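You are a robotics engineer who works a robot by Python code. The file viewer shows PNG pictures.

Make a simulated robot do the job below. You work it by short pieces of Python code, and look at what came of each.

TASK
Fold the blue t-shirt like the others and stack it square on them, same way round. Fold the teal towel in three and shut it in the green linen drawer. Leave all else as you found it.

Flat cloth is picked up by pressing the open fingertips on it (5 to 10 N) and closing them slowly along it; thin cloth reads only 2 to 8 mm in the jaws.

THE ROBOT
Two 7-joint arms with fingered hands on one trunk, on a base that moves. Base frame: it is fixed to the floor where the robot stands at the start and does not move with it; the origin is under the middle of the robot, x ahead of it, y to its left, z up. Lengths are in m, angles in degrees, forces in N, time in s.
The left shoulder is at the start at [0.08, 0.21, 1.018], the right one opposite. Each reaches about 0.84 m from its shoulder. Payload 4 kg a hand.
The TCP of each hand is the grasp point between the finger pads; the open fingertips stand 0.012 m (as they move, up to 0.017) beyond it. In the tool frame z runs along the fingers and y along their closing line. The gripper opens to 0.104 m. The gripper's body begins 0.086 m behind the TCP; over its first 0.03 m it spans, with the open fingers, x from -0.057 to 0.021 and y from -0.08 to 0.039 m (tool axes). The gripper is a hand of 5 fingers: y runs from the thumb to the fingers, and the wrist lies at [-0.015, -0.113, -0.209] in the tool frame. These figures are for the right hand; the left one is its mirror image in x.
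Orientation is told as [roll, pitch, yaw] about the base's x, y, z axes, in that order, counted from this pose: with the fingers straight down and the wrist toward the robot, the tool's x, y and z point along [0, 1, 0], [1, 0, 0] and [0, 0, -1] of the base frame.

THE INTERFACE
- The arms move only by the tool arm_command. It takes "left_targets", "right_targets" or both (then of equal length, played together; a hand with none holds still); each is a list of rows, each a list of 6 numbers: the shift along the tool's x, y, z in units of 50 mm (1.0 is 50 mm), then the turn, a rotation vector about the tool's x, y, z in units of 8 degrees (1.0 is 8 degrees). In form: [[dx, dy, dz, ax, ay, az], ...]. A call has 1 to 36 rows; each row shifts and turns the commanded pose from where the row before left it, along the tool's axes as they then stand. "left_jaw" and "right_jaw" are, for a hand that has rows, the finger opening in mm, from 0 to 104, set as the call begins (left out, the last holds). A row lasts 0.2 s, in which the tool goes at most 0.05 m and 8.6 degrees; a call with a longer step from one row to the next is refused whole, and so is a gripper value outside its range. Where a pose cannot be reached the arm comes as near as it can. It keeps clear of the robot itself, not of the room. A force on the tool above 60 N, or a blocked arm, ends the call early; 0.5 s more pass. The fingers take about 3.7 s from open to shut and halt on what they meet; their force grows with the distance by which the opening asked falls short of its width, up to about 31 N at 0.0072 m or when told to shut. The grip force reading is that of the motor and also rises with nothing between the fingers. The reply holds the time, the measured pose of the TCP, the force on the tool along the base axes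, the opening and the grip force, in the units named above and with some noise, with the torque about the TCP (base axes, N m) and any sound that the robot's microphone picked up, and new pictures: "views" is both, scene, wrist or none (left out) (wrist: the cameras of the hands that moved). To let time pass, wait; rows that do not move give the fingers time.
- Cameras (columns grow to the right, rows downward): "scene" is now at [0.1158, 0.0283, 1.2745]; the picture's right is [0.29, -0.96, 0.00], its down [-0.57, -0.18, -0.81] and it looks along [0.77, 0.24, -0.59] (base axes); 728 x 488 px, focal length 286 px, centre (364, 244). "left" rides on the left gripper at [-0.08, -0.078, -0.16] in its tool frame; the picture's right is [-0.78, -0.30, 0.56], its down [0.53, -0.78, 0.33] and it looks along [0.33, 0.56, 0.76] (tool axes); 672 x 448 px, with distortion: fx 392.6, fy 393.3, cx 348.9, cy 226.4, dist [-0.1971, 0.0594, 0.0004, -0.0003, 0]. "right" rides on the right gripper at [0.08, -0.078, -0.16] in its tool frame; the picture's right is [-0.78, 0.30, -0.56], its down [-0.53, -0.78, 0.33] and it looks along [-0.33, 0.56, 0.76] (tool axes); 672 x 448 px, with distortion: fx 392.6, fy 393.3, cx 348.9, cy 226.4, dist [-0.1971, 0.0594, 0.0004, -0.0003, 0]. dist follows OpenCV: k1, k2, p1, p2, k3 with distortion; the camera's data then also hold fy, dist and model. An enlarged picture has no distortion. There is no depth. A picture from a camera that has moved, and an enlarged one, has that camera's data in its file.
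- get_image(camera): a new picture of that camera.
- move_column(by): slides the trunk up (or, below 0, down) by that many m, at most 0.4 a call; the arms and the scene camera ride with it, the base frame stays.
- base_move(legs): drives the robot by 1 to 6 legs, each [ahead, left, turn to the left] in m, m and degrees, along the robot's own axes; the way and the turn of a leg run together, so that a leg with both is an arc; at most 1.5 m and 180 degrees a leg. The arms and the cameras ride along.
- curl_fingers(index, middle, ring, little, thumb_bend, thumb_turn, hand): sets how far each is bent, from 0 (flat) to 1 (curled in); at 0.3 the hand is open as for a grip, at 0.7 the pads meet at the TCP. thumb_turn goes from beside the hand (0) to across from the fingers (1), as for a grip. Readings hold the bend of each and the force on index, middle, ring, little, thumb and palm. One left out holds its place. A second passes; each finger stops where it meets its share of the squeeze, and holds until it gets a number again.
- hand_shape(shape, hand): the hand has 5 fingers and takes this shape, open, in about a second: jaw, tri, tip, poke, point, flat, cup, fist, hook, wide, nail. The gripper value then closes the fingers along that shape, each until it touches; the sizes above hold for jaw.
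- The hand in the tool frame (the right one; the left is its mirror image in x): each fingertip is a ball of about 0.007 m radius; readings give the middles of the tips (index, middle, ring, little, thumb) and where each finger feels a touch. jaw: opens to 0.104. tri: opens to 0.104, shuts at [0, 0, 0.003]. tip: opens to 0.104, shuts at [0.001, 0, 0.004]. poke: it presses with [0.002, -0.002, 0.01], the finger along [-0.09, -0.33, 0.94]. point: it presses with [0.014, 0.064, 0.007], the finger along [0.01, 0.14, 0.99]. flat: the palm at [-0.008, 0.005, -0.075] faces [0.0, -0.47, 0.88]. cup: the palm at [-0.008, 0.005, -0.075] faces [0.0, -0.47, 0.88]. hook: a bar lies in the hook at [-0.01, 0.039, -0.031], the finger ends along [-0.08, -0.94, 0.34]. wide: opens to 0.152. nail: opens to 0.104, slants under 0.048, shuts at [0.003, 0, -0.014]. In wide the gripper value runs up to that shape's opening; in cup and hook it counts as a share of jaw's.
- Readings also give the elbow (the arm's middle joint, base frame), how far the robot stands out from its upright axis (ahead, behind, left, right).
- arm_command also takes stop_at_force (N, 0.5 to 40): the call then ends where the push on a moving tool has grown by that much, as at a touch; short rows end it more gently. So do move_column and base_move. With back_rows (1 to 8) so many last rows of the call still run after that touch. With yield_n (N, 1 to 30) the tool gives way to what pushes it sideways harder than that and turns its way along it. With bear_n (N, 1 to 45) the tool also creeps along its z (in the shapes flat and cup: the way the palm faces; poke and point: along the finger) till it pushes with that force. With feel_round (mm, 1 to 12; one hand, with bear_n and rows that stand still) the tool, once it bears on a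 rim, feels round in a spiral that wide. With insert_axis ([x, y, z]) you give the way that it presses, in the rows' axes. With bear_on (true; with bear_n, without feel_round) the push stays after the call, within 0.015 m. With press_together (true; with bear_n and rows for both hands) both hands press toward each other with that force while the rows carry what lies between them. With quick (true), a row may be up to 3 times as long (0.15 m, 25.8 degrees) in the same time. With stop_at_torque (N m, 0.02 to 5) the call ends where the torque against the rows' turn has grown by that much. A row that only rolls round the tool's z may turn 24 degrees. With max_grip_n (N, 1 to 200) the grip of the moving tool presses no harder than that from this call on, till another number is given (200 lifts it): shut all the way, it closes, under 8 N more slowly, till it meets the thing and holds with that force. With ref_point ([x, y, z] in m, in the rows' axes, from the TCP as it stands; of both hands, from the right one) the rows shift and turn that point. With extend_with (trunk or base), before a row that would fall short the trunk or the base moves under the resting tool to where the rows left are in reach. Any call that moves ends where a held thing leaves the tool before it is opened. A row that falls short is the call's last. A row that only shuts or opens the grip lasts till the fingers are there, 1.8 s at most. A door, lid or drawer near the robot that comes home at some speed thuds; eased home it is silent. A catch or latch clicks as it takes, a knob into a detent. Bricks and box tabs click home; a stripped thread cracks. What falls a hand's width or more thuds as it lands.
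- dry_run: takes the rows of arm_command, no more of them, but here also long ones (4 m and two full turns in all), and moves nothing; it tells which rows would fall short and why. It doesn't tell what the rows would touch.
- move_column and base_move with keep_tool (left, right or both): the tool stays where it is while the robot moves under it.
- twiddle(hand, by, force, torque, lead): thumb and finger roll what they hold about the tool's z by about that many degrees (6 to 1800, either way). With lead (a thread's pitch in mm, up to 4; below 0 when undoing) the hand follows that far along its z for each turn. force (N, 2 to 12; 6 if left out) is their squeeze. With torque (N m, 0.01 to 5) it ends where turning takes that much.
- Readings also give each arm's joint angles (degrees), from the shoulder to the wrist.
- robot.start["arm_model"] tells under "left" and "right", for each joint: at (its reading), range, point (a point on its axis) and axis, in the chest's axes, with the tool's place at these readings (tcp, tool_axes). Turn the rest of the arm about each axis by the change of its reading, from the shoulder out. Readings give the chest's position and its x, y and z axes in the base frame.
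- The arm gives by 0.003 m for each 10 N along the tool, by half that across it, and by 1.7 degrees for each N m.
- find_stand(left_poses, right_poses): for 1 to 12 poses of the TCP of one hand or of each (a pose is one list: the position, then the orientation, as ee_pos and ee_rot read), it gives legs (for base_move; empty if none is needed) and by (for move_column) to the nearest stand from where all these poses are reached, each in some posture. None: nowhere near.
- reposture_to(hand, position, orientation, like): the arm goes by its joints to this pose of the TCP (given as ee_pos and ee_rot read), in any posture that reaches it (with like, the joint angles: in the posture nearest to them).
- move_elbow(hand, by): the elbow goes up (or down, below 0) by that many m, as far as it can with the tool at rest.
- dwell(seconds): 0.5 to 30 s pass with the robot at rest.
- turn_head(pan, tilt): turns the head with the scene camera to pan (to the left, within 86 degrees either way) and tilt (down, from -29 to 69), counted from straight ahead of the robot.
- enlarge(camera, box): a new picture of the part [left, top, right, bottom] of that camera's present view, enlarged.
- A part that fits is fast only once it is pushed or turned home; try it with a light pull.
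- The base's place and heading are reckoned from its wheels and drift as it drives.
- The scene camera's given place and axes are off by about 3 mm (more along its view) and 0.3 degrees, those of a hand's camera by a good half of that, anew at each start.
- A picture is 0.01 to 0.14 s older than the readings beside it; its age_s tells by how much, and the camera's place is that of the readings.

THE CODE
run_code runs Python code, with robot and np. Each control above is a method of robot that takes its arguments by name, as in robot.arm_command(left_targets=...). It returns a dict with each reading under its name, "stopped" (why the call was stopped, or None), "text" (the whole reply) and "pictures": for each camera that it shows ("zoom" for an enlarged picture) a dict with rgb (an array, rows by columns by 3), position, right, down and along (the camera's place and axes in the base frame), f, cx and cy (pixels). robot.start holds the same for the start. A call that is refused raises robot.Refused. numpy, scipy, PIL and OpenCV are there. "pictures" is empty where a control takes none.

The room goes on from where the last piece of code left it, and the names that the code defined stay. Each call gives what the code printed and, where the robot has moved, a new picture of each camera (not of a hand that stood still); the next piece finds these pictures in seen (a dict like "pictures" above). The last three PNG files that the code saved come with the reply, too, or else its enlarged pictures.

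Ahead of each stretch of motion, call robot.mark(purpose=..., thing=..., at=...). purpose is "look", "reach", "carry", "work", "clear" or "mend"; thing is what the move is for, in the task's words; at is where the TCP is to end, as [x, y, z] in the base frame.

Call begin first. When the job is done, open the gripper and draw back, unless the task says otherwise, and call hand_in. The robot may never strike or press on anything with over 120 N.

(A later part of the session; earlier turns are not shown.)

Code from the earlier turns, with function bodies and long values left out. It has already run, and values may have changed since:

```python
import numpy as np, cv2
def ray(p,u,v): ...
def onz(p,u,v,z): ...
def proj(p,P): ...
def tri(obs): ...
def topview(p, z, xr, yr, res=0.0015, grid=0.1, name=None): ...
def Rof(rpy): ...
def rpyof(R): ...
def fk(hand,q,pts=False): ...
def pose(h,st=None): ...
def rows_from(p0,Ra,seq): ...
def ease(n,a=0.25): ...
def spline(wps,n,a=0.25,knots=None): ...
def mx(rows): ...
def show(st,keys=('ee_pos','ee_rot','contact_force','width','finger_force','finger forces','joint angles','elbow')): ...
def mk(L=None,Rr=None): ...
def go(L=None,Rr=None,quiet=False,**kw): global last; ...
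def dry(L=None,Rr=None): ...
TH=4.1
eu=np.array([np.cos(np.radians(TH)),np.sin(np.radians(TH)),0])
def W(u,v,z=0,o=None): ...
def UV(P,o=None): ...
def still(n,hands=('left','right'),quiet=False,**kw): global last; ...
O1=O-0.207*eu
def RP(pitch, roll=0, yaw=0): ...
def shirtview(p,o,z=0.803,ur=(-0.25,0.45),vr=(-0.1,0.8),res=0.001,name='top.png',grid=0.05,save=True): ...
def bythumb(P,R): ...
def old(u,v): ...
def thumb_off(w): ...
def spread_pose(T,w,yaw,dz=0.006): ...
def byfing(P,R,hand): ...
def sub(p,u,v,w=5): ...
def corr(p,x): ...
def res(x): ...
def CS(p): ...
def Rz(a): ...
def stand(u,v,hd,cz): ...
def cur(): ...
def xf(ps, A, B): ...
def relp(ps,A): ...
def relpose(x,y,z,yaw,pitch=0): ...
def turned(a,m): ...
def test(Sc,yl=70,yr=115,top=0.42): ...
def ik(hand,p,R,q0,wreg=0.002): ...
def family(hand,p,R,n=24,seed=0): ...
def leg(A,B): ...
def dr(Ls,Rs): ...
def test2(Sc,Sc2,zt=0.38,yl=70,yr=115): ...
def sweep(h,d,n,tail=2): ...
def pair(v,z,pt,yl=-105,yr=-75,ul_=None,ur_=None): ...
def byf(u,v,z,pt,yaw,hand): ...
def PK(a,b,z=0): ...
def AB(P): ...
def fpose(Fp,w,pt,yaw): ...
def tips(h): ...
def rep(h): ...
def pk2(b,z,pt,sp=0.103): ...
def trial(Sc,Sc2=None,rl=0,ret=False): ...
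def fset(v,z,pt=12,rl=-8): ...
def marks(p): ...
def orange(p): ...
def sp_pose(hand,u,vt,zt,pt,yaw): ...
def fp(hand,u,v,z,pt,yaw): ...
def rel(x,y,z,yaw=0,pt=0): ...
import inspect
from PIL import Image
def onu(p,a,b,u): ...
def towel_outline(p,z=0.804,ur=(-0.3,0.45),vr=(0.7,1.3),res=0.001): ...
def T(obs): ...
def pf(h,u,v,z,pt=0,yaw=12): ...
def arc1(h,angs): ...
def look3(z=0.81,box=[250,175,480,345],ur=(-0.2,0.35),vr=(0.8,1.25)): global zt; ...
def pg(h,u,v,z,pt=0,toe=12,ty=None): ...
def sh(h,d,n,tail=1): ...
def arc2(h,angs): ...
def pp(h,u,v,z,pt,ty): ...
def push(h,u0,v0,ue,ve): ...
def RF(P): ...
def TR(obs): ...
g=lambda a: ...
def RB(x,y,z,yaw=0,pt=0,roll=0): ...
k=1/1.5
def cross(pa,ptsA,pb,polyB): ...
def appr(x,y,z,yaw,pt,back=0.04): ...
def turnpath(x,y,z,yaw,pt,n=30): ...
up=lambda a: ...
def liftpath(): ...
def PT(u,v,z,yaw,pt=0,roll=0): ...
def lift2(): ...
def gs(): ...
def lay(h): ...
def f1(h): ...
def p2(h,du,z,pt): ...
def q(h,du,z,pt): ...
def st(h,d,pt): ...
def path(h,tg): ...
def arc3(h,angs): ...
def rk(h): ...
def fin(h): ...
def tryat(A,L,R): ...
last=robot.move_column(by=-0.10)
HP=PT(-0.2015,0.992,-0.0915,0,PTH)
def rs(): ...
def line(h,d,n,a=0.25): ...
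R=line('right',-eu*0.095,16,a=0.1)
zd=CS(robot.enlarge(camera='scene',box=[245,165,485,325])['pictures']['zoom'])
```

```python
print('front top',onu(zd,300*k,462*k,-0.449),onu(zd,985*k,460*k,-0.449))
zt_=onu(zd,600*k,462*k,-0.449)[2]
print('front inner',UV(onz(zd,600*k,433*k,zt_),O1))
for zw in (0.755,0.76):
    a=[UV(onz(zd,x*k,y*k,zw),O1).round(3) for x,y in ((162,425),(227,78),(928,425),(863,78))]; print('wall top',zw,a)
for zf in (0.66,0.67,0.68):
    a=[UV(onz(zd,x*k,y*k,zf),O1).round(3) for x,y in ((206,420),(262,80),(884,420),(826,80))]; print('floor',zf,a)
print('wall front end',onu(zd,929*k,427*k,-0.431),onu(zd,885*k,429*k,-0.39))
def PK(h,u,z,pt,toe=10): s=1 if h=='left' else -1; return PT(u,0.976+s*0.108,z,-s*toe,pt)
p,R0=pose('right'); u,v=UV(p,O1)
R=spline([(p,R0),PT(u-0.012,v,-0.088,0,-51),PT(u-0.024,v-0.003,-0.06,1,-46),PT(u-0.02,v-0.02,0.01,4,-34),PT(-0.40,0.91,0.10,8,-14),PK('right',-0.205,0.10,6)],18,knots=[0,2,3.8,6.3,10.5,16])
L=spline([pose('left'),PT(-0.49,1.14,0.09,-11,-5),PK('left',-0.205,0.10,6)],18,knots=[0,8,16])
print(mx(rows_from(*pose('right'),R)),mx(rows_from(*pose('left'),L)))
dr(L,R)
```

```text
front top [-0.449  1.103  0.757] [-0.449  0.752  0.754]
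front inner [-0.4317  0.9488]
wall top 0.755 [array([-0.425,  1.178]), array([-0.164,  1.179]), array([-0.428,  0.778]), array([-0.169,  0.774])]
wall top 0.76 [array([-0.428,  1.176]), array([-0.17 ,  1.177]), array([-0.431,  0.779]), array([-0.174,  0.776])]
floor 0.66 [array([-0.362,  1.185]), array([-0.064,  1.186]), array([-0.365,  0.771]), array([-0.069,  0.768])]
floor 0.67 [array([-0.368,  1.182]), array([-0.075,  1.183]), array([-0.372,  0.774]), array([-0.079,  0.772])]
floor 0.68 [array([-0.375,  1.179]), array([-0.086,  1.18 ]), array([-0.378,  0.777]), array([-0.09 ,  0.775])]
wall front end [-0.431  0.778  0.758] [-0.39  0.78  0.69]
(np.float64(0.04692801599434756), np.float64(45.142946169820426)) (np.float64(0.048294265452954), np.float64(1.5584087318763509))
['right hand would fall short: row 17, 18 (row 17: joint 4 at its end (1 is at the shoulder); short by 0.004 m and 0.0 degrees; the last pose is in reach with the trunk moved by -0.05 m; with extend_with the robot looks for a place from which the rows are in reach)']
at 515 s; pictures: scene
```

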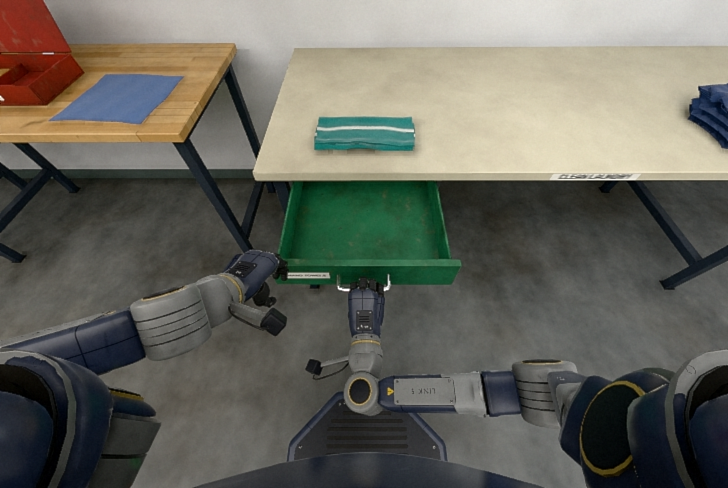

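```python
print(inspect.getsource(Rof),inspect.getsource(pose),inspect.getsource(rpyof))
R0=np.array([[0,1,0],[1,0,0],[0,0,-1]],float).T
print(rpyof(pose('right')[1]),last['right_ee_rot'],rpyof(RP(-51)))
pr,Rr0=pose('right'); print(Rr0.round(3)); u,v=UV(pr,O1)
R=spline([(pr,Rr0),PT(u-0.012,v,-0.088,0,-51),PT(u-0.024,v-0.003,-0.06,1,-46),PT(u-0.02,v-0.02,0.01,4,-34),PT(-0.40,0.91,0.10,8,-14),PK('right',-0.205,0.10,6)],19,knots=[0,2,3.8,6.3,10.5,16])
L=spline([pose('left'),PT(-0.49,1.14,0.09,-11,-5),PK('left',-0.205,0.10,6)],19,knots=[0,7,16])
print(mx(rows_from(*pose('right'),R)),mx(rows_from(*pose('left'),L)))
dr(L,R)
```

```text
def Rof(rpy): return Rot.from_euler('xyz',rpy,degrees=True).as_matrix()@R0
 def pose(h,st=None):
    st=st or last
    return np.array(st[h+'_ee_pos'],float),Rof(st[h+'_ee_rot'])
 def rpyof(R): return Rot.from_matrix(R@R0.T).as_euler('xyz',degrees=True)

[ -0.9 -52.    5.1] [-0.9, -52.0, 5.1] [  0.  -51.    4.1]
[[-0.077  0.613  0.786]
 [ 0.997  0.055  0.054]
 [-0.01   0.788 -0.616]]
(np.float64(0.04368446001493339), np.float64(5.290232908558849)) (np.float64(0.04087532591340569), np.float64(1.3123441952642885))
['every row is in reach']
at 515 s; pictures: scene
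```

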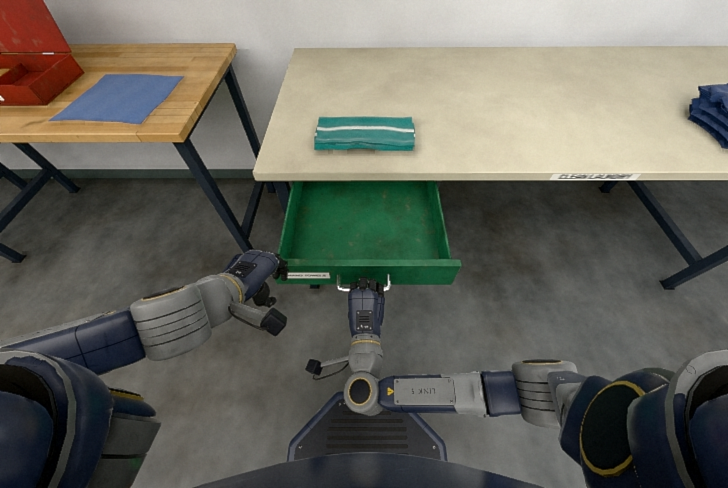

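```python
robot.mark(purpose='clear',thing='green linen drawer',at=[float(x) for x in W(-0.5,0.97,0.01,O1)])
still(2,hands=('right',),right_jaw=34,quiet=True); rs()
pr,Rr0=pose('right'); u,v=UV(pr,O1)
R=spline([(pr,Rr0),PT(u-0.012,v,-0.086,0,-51),PT(u-0.024,v-0.003,-0.058,1,-46),PT(u-0.02,v-0.02,0.01,4,-34),PT(-0.40,0.91,0.10,8,-14),PK('right',-0.205,0.10,6)],19,knots=[0,2,3.8,6.3,10.5,16])
L=spline([pose('left'),PT(-0.49,1.14,0.09,-11,-5),PK('left',-0.205,0.10,6)],19,knots=[0,7,16])
if dr(L,R):
    robot.mark(purpose='reach',thing='teal towel',at=[float(x) for x in PK('right',0.045,0.02,12)[0]])
    go(L,R,left_jaw=40,quiet=True); rs()
    if last['stopped'] is None:
        last=robot.base_move(legs=[leg(cur(),stand(-0.655,0.976,0,1.1))]); show(last,keys=('ee_pos','joint angles')); print(UV(np.r_[cur()[:2],0],O1))
        look3(z=0.816,box=[270,130,470,264],ur=(-0.2,0.15),vr=(0.75,1.2))
```

```text
517.0 None [-0.4798  0.9926  0.7042] [2.9, -0.2, -1.8] 0.0334 0.1 [0.1, 0.1, 0.1, 0.0, 0.0, 0.0]
['every row is in reach']
  TEXT: ["left joints allow a turn about the tool's z of: [60.0, -70.0]", "right joints allow a turn about the tool's z of: [70.0, -60.0]"]
521.8 None [-0.2085  0.8624  0.9025] [0.8, -3.1, -0.7] 0.0334 0.1 [0.0, 0.1, 0.0, 0.0, 0.0, 0.1]
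t 524.0 stopped None base [-0.0248, 0.7512, 4.1] chest [-0.0185, 0.7503, 1.1014]
  left {'ee_pos': [0.6521, 0.9105, 0.9018], 'joint angles': [19.1, 91.2, -87.1, 53.6, 75.1, -64.8, 27.7]}
  right {'ee_pos': [0.665, 0.6894, 0.9036], 'joint angles': [12.6, 73.1, -47.1, 55.1, 40.4, -81.1, 17.1]}
[-0.6602  0.9762]
left [0.026 1.087 0.902] [[0.051, 1.077, 0.894], [0.054, 1.093, 0.896], [0.057, 1.11, 0.898], [0.064, 1.124, 0.91], [-0.002, 1.092, 0.902]]
right [0.023 0.865 0.904] [[0.045, 0.875, 0.898], [0.048, 0.858, 0.897], [0.053, 0.842, 0.9], [0.059, 0.829, 0.913], [-0.002, 0.861, 0.903]]
at 524 s; pictures: scene, right, left, top.png, z.png
```

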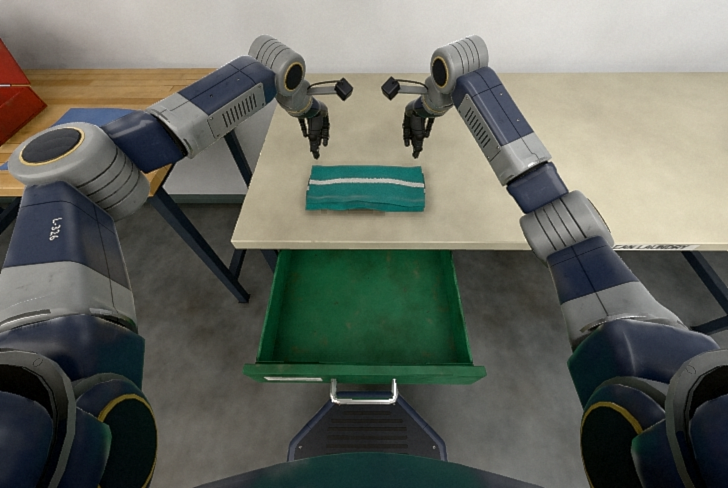

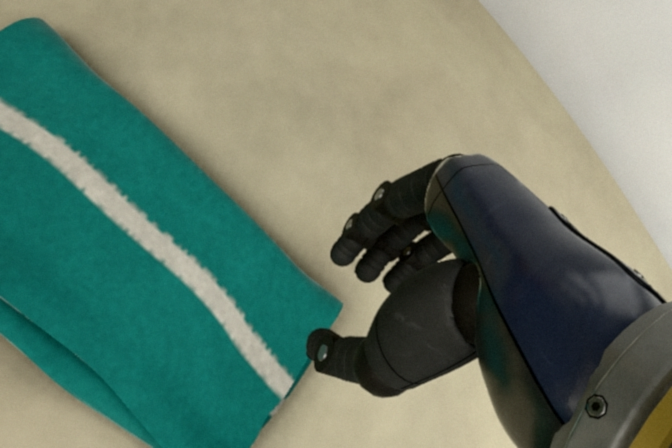

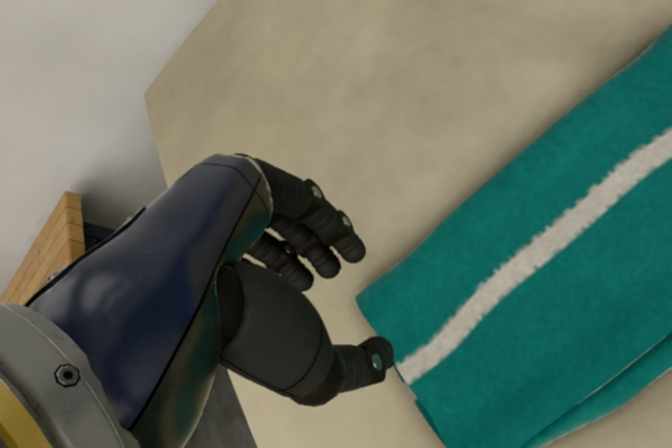

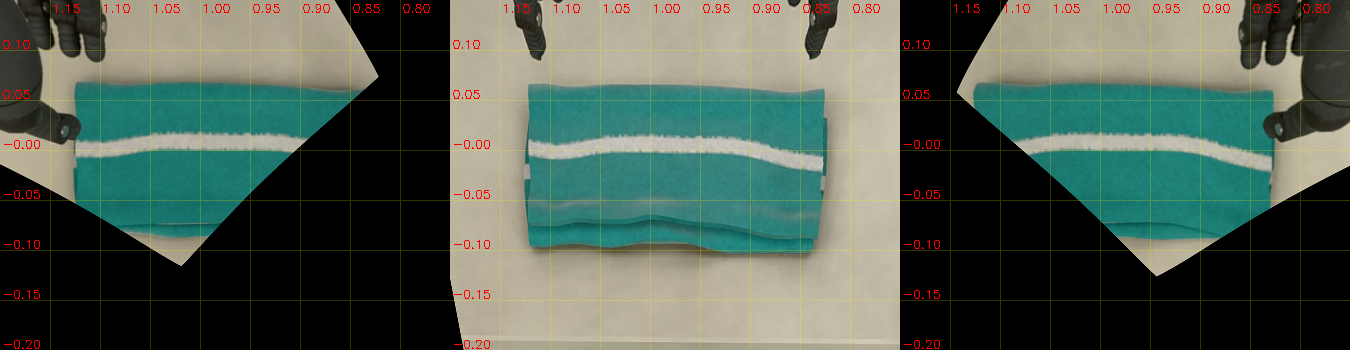

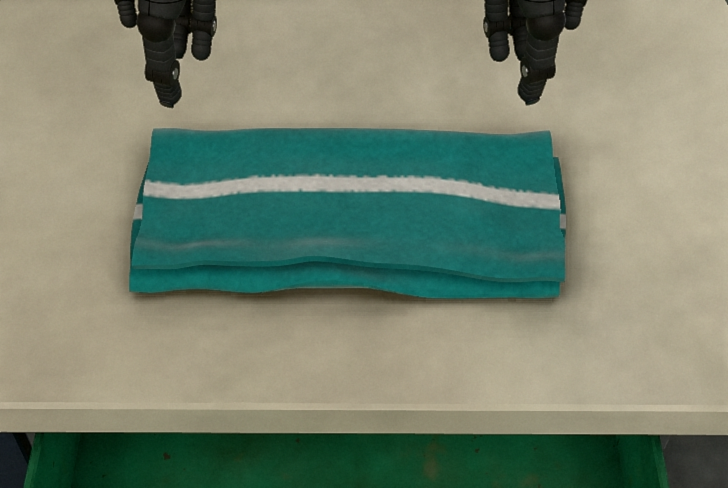

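```python
UP={'left':0.0465,'right':0.0405}
L=spline([pose('left'),PK('left',UP['left']+0.002,0.05,11),PK('left',UP['left'],0.024,12)],7,knots=[0,4,7]); R=spline([pose('right'),PK('right',UP['right']+0.002,0.05,11),PK('right',UP['right'],0.024,12)],7,knots=[0,4,7])
ok=dr(L+[PK('left',UP['left'],0.015,12),PK('left',UP['left']-0.021,0.015,18)],R+[PK('right',UP['right'],0.015,12),PK('right',UP['right']-0.021,0.015,18)])
if ok:
    go(L,R,left_jaw=44,right_jaw=44,quiet=True); still(6,bear_n=7)
    look3(z=0.812,box=[270,130,470,264],ur=(-0.2,0.15),vr=(0.75,1.2))
```

```text
['every row is in reach']
  TEXT: ["left joints allow a turn about the tool's z of: [30.0, -50.0]", "right joints allow a turn about the tool's z of: [50.0, -30.0]"]
t 528.1 stopped None base [-0.0247, 0.7512, 4.1] chest [-0.019, 0.7502, 1.1015]
  left {'ee_pos': [0.6733, 0.909, 0.8173], 'ee_rot': [-0.2, 11.3, -6.0], 'contact_force': [1.4, 0.8, 6.8], 'width': 0.0441, 'finger_force': 0.0, 'finger forces': [8.1, 0.0, 0.0, 0.0, 0.0, 0.0], 'joint angles': [8.9, 82.8, -85.5, 33.1, 75.6, -61.4, 15.9], 'elbow': [0.328, 1.052, 1.062]}
  right {'ee_pos': [0.6819, 0.6947, 0.8177], 'ee_rot': [0.3, 11.0, 14.2], 'contact_force': [2.5, -1.4, 7.7], 'width': 0.0429, 'finger_force': 0.0, 'finger forces': [7.8, 0.1, 0.0, 0.0, 0.1, 0.0], 'joint angles': [5.9, 71.1, -47.1, 37.4, 39.6, -72.1, 11.4], 'elbow': [0.353, 0.524, 0.992]}
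left [0.047 1.084 0.817] [[0.073, 1.072, 0.807], [0.077, 1.09, 0.808], [0.08, 1.105, 0.811], [0.088, 1.12, 0.823], [0.018, 1.088, 0.821]]
right [0.041 0.869 0.818] [[0.066, 0.879, 0.808], [0.07, 0.864, 0.808], [0.074, 0.847, 0.812], [0.081, 0.832, 0.823], [0.011, 0.865, 0.82]]
at 528 s; pictures: scene, right, left, top.png, z.png
```

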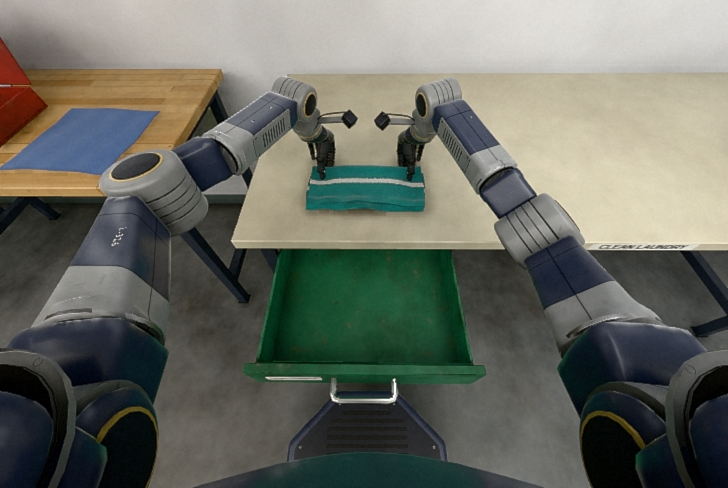

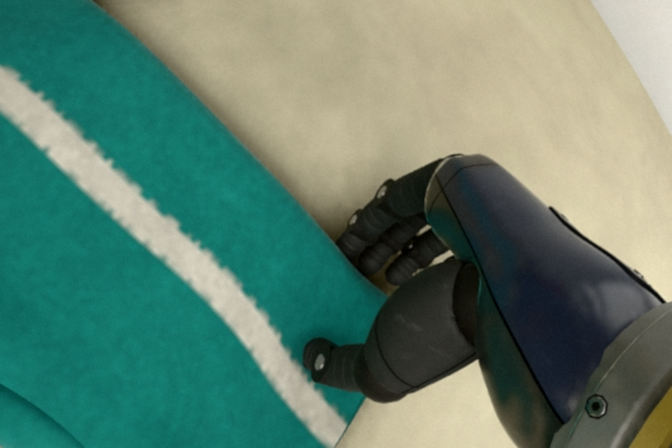

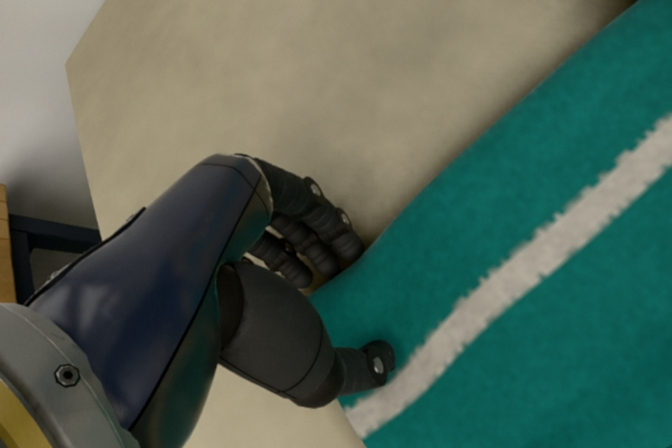

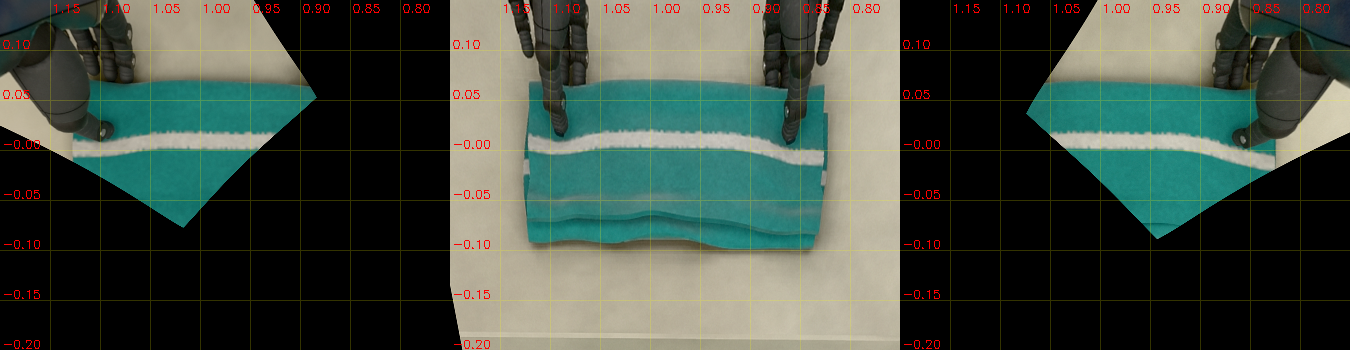

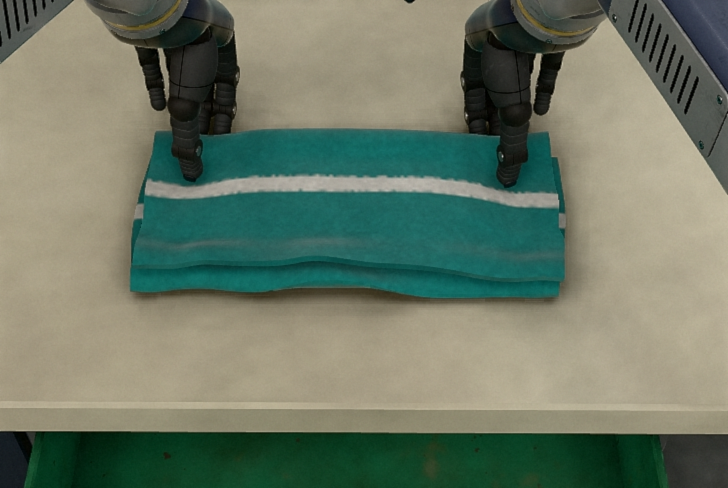

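```python
robot.mark(purpose='carry',thing='teal towel',at=[float(x) for x in PK('right',-0.272,-0.09,0)[0]])
def cl(h):
    p,Rm=pose(h); s=1 if h=='left' else -1; y=Rz(TH-s*10)@np.array([1.,0,0]); out=[]
    for i in range(9):
        f=min(1,(i+1)/7); out.append((p-y*0.020*f,RP(11.3+4*f*f,0,-s*10)))
    return out
go(cl('left'),cl('right'),left_jaw=0,right_jaw=0,bear_n=6.5,max_grip_n=18); gs()
za={h:robot.enlarge(camera=h,box=([200,180,500,430] if h=='left' else [180,180,480,430]))['pictures']['zoom'] for h in ('left','right')}
uv1={h:UV(pose(h)[0],O1) for h in ('left','right')}
def up1(h): s=1 if h=='left' else -1; return [pose(h),PT(uv1[h][0]-0.004,uv1[h][1],0.045,-s*10,12),PT(uv1[h][0]-0.02,uv1[h][1],0.085,-s*10,6)]
go(spline(up1('left'),6),spline(up1('right'),6),quiet=True); gs()
zb_={h:robot.enlarge(camera=h,box=([200,180,500,430] if h=='left' else [180,180,480,430]))['pictures']['zoom'] for h in ('left','right')}
Image.fromarray(np.vstack([np.hstack([g(za[h]['rgb']) for h in za]),np.hstack([g(zb_[h]['rgb']) for h in za])])).save('h.png')
zt=CS(robot.enlarge(camera='scene',box=[280,110,460,230])['pictures']['zoom']); up(zt['rgb']).save('s.png')
```

```text
t 530.4 stopped None base [-0.0247, 0.7512, 4.1] chest [-0.0182, 0.7501, 1.1014]
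  left {'ee_pos': [0.6518, 0.9097, 0.8148], 'ee_rot': [0.1, 15.9, -6.0], 'contact_force': [1.5, -2.6, 4.4], 'width': 0.0019, 'finger_force': 18.4, 'finger forces': [0.0, 0.0, 0.0, 0.0, 0.0, 0.0], 'joint angles': [9.9, 82.9, -85.4, 35.4, 76.1, -66.4, 16.7], 'elbow': [0.327, 1.057, 1.063]}
  right {'ee_pos': [0.6609, 0.6899, 0.8157], 'ee_rot': [0.0, 16.3, 14.0], 'contact_force': [-0.1, 1.1, 4.7], 'width': 0.0004, 'finger_force': 18.0, 'finger forces': [0.0, 0.0, 0.0, 0.0, 0.1, 0.0], 'joint angles': [5.9, 71.3, -47.1, 38.2, 40.3, -78.0, 11.7], 'elbow': [0.353, 0.523, 0.992]}
  TEXT: ["left joints allow a turn about the tool's z of: [30.0, -50.0]", "right joints allow a turn about the tool's z of: [50.0, -40.0]"]
530.4 None [(18.4, [-0.0067, 0.0059, 0.005], [-0.0008, -0.0193, 0.004]), (18.0, [0.0072, 0.0069, 0.0043], [0.0003, -0.0134, 0.003])]
  TEXT: ["left joints allow a turn about the tool's z of: [70.0, -80.0]", "right joints allow a turn about the tool's z of: [90.0, -70.0]"]
532.3 None [(17.7, [-0.0061, 0.0046, 0.0051], [-0.0017, -0.0149, 0.0044]), (17.5, [0.0062, 0.0075, 0.0058], [-0.0005, -0.0117, 0.0029])]
at 532 s; pictures: scene, right, left, h.png, s.png
```

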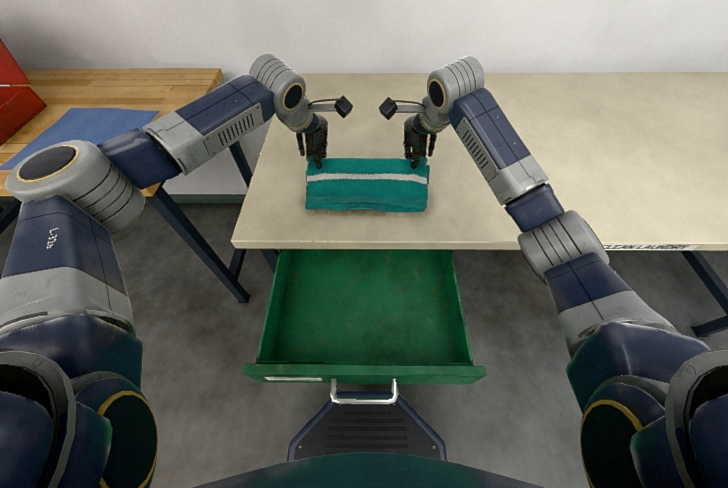

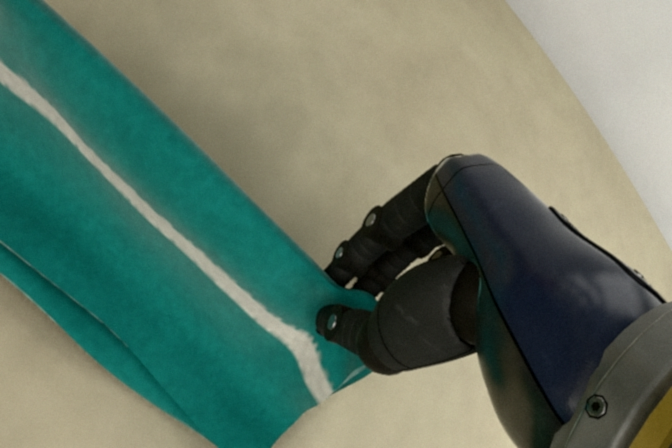

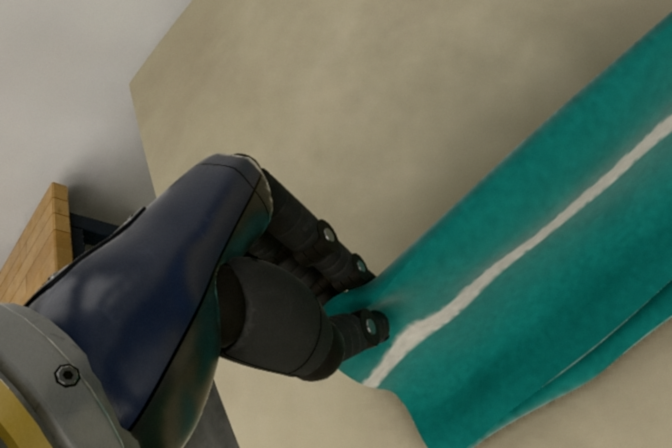

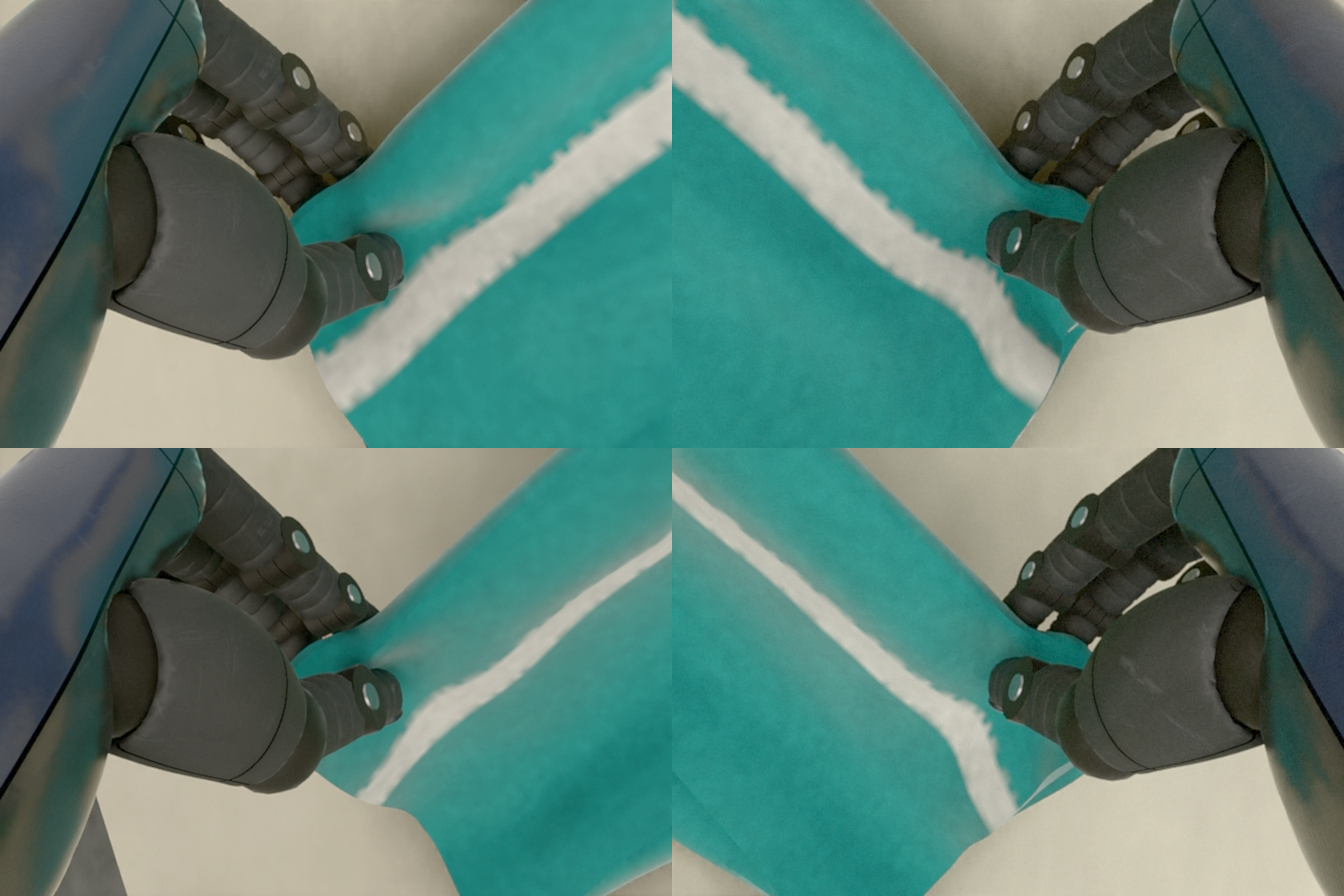

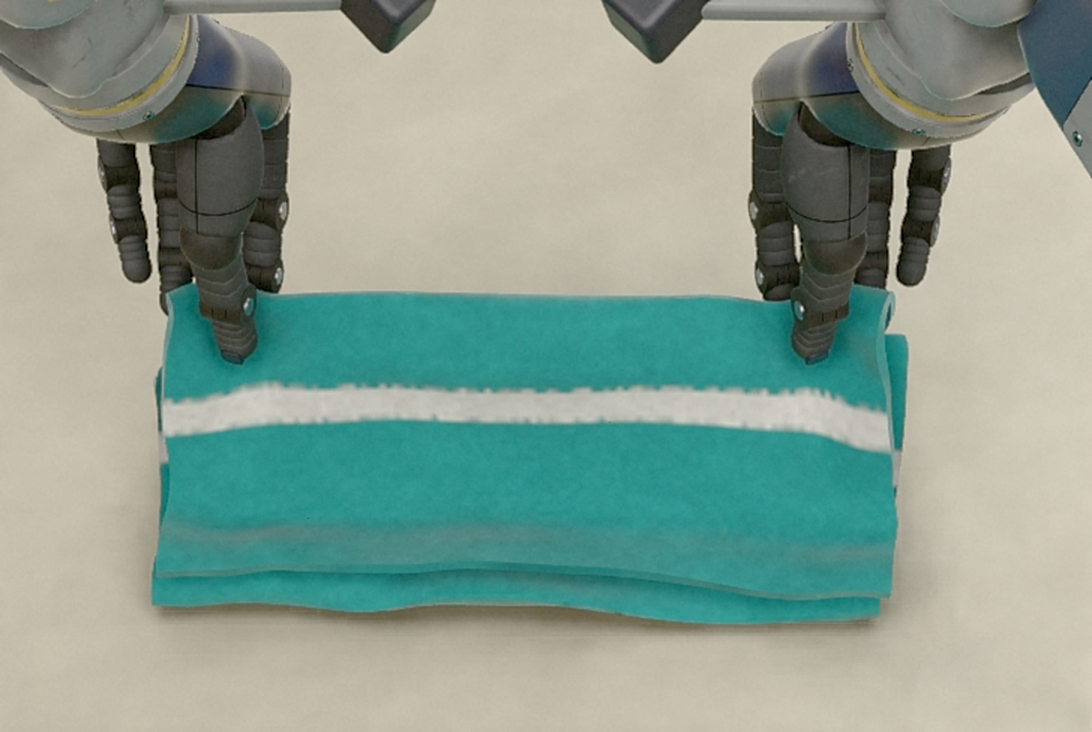

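```python
def up2(h): s=1 if h=='left' else -1; v=0.977+s*0.1085; return [pose(h),PT(-0.03,v,0.125,-s*10,2),PT(-0.075,v,0.163,-s*10,0)]
L=spline(up2('left'),6); R=spline(up2('right'),6)
if dr(L,R):
    go(L,R,quiet=True); gs()
zt=CS(robot.enlarge(camera='scene',box=[270,110,470,244])['pictures']['zoom']); up(zt['rgb']).save('s.png')
```

```text
['every row is in reach']
  TEXT: ["left joints allow a turn about the tool's z of: [120.0, -120.0]", "right joints allow a turn about the tool's z of: [120.0, -110.0]"]
534.0 None [(18.2, [-0.0061, 0.0046, 0.0051], [-0.0017, -0.0149, 0.0044]), (18.5, [0.0062, 0.0075, 0.0058], [-0.0005, -0.0117, 0.0029])]
at 534 s; pictures: scene, right, left, s.png
```

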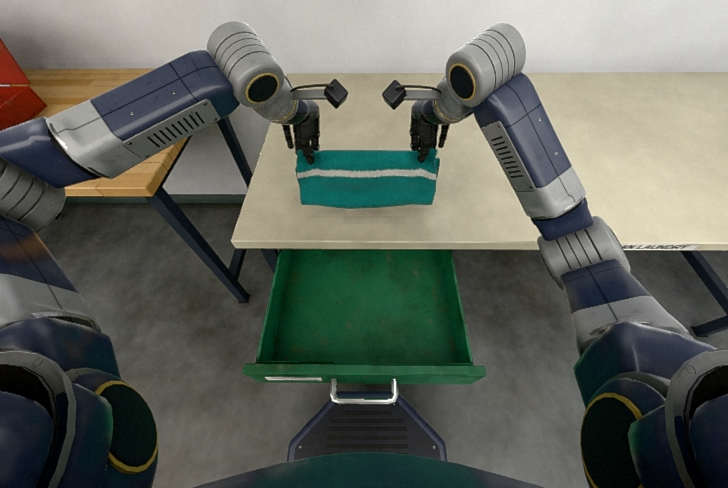

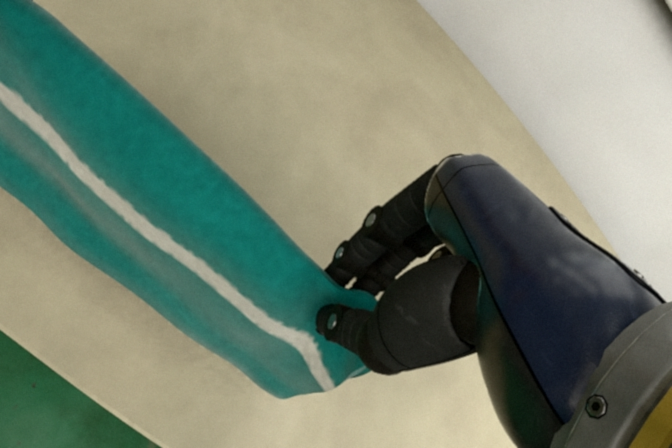

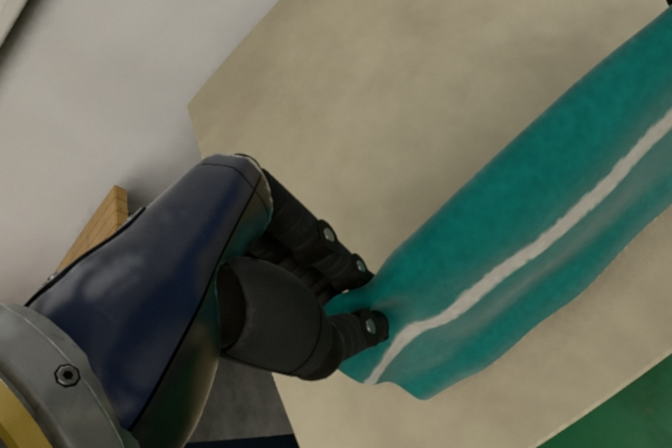

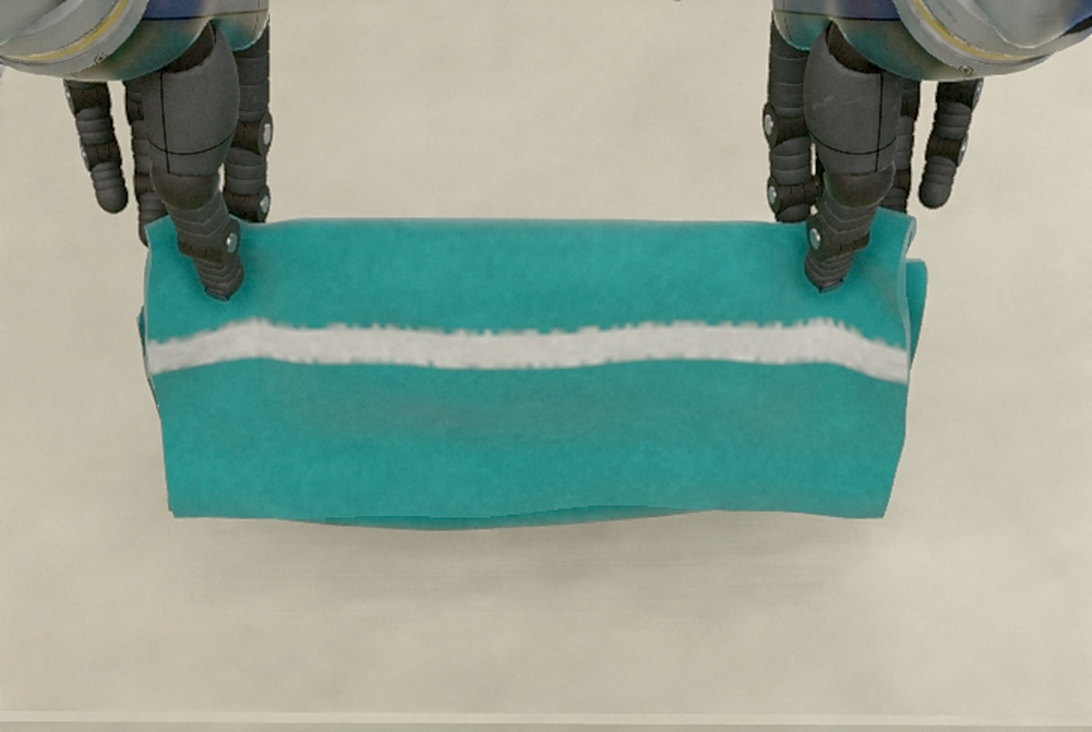

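```python
robot.mark(purpose='carry',thing='teal towel',at=[float(x) for x in PK('right',-0.265,-0.093,0)[0]])
last=robot.base_move(legs=[leg(cur(),stand(-0.885,0.976,0,1.1))]); gs(); print(UV(np.r_[cur()[:2],0],O1),[UV(pose(h)[0],O1) for h in ('left','right')])
def lay2(h):
    s=1 if h=='left' else -1; v=0.978+s*0.1085
    return [pose(h)]+[PT(a,v,b-0.8,-s*10,0) for a,b in ((-0.355,0.92),(-0.384,0.865),(-0.382,0.828),(-0.358,0.793),(-0.315,0.753),(-0.282,0.724),(-0.265,0.708))]
kn=[0,3,5.6,7.6,10,13,15.6,17.6]
L=spline(lay2('left'),20,a=0.15,knots=kn); R=spline(lay2('right'),20,a=0.15,knots=kn); print(mx(rows_from(*pose('right'),R)))
if last['stopped'] is None and dr(L,R):
    go(L,R); gs()
zt=CS(robot.enlarge(camera='scene',box=[260,150,480,297])['pictures']['zoom']); up(zt['rgb']).save('s.png')
```

```text
536.8 None [(17.8, [-0.0061, 0.0046, 0.0051], [-0.0017, -0.0149, 0.0044]), (18.3, [0.0062, 0.0075, 0.0058], [-0.0005, -0.0117, 0.0029])]
[-0.8849  0.9752] [array([-0.3013,  1.0848]), array([-0.3014,  0.8671])]
(np.float64(0.02611193582057659), np.float64(0.10631533994513821))
['every row is in reach']
t 541.6 stopped None base [-0.2488, 0.7341, 4.2] chest [-0.2439, 0.7326, 1.1015]
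  left {'ee_pos': [0.3605, 0.8898, 0.7085], 'ee_rot': [0.2, 0.0, -6.1], 'contact_force': [-1.4, -0.8, -0.4], 'width': 0.0, 'finger_force': 18.1, 'finger forces': [0.1, 0.0, 0.0, 0.0, 0.1, 0.0], 'joint angles': [29.1, 70.0, -101.7, 70.2, 44.8, -45.1, 51.0], 'elbow': [0.042, 1.12, 1.003]}
  right {'ee_pos': [0.3767, 0.673, 0.7084], 'ee_rot': [0.0, -0.2, 14.2], 'contact_force': [-0.4, -1.2, -0.9], 'width': 0.0, 'finger_force': 17.8, 'finger forces': [0.0, 0.1, 0.0, 0.0, 0.1, 0.0], 'joint angles': [23.1, 43.5, -59.1, 70.2, 21.8, -60.3, 24.4], 'elbow': [0.031, 0.448, 0.877]}
  TEXT: ["left joints allow a turn about the tool's z of: [20.0, -100.0]", "right joints allow a turn about the tool's z of: [100.0, -90.0]"]
541.6 None [(18.1, [-0.0061, 0.0046, 0.0051], [-0.0017, -0.0149, 0.0044]), (17.8, [0.0062, 0.0075, 0.0058], [-0.0005, -0.0117, 0.0029])]
at 542 s; pictures: scene, right, left, s.png
```

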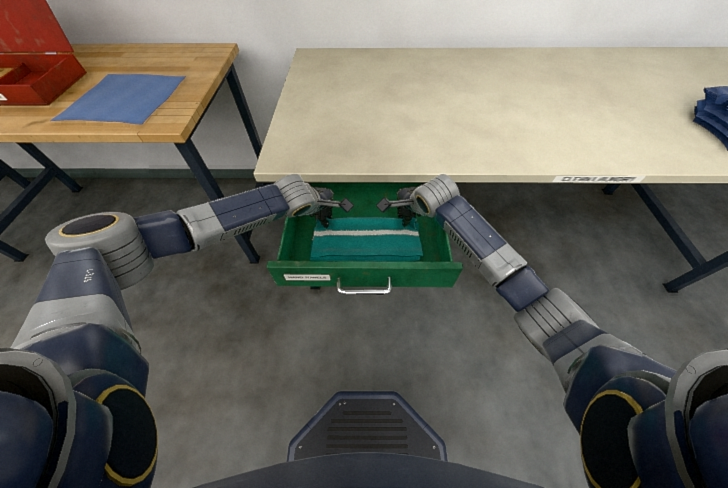

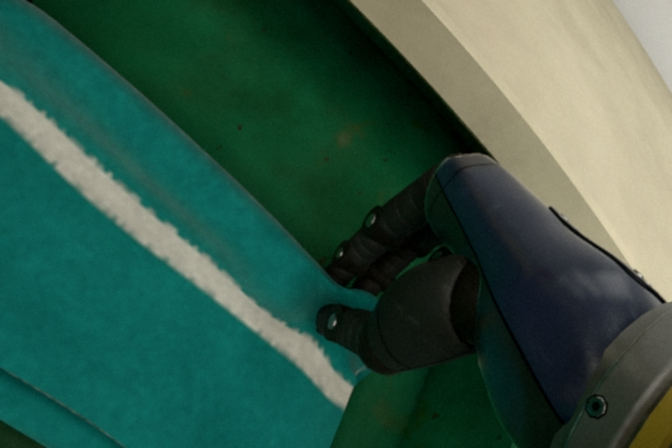

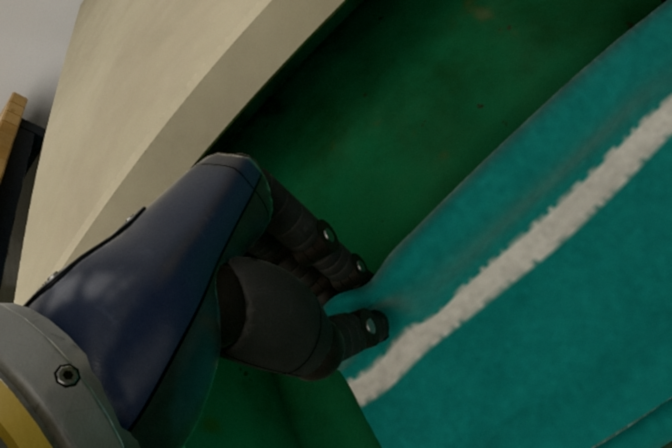

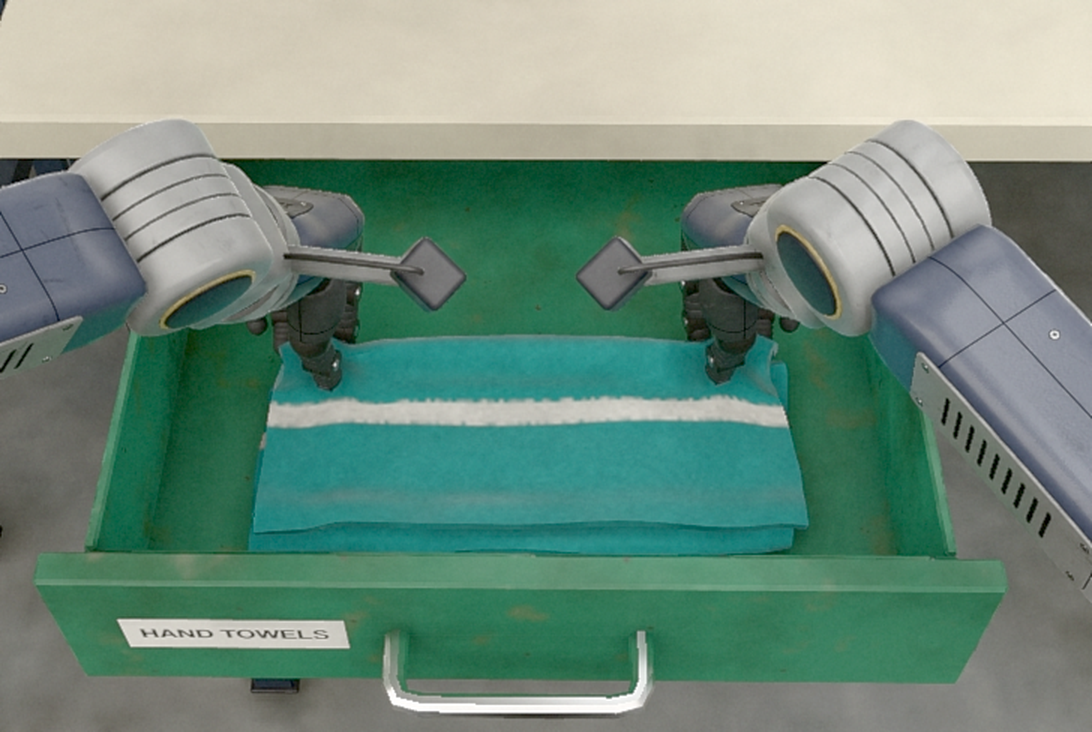

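```python
robot.mark(purpose='clear',thing='teal towel',at=[float(x) for x in W(-0.38,0.80,0.08,O1)])
def out(h):
    s=1 if h=='left' else -1; v=0.978+s*0.1085
    return [pose(h),PT(-0.259,v,0.711-0.8,-s*10,0),PT(-0.257,v,0.74-0.8,-s*10,-1),PT(-0.28,v+s*0.005,0.80-0.8,-s*10,-5),PT(-0.38,v+s*0.07,0.08,-s*10,-12)]
kn=[0,2.5,5,8,13]
L=spline(out('left'),13,a=0.2,knots=kn); R=spline(out('right'),13,a=0.2,knots=kn); print(mx(rows_from(*pose('right'),R)))
if dr(L,R):
    go(L,R,left_jaw=40,right_jaw=40)
    look3(z=0.698,box=[260,150,480,297],ur=(-0.48,-0.12),vr=(0.75,1.2))
```

```text
(np.float64(0.03631894026079731), np.float64(1.6867469879518084))
['every row is in reach']
t 544.8 stopped None base [-0.2488, 0.7341, 4.2] chest [-0.2446, 0.7327, 1.1009]
  left {'ee_pos': [0.242, 0.9518, 0.879], 'ee_rot': [0.0, -11.9, -5.8], 'contact_force': [-0.7, 0.2, -0.7], 'width': 0.0399, 'finger_force': 0.0, 'finger forces': [0.1, 0.1, 0.0, 0.1, 0.0, 0.1], 'joint angles': [62.2, 84.3, -96.3, 117.8, 41.2, -56.1, 59.8], 'elbow': [-0.083, 1.23, 1.073]}
  right {'ee_pos': [0.2682, 0.5953, 0.8802], 'ee_rot': [-0.2, -11.8, 13.9], 'contact_force': [1.9, -0.5, -0.1], 'width': 0.0407, 'finger_force': 0.1, 'finger forces': [0.1, 0.0, 0.0, 0.0, 0.0, 0.0], 'joint angles': [49.5, 38.1, -59.7, 118.0, 24.3, -84.7, 19.8], 'elbow': [-0.039, 0.391, 0.859]}
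  TEXT: ["left joints allow a turn about the tool's z of: [30.0, -120.0]", "right joints allow a turn about the tool's z of: [50.0, -210.0]"]
left [-0.38   1.157  0.879] [[-0.355, 1.147, 0.881], [-0.351, 1.164, 0.881], [-0.349, 1.179, 0.886], [-0.345, 1.196, 0.896], [-0.407, 1.162, 0.871]]
right [-0.379  0.8    0.88 ] [[-0.353, 0.811, 0.882], [-0.35, 0.793, 0.882], [-0.348, 0.778, 0.886], [-0.347, 0.763, 0.898], [-0.406, 0.795, 0.871]]
at 545 s; pictures: scene, right, left, top.png, z.png
```

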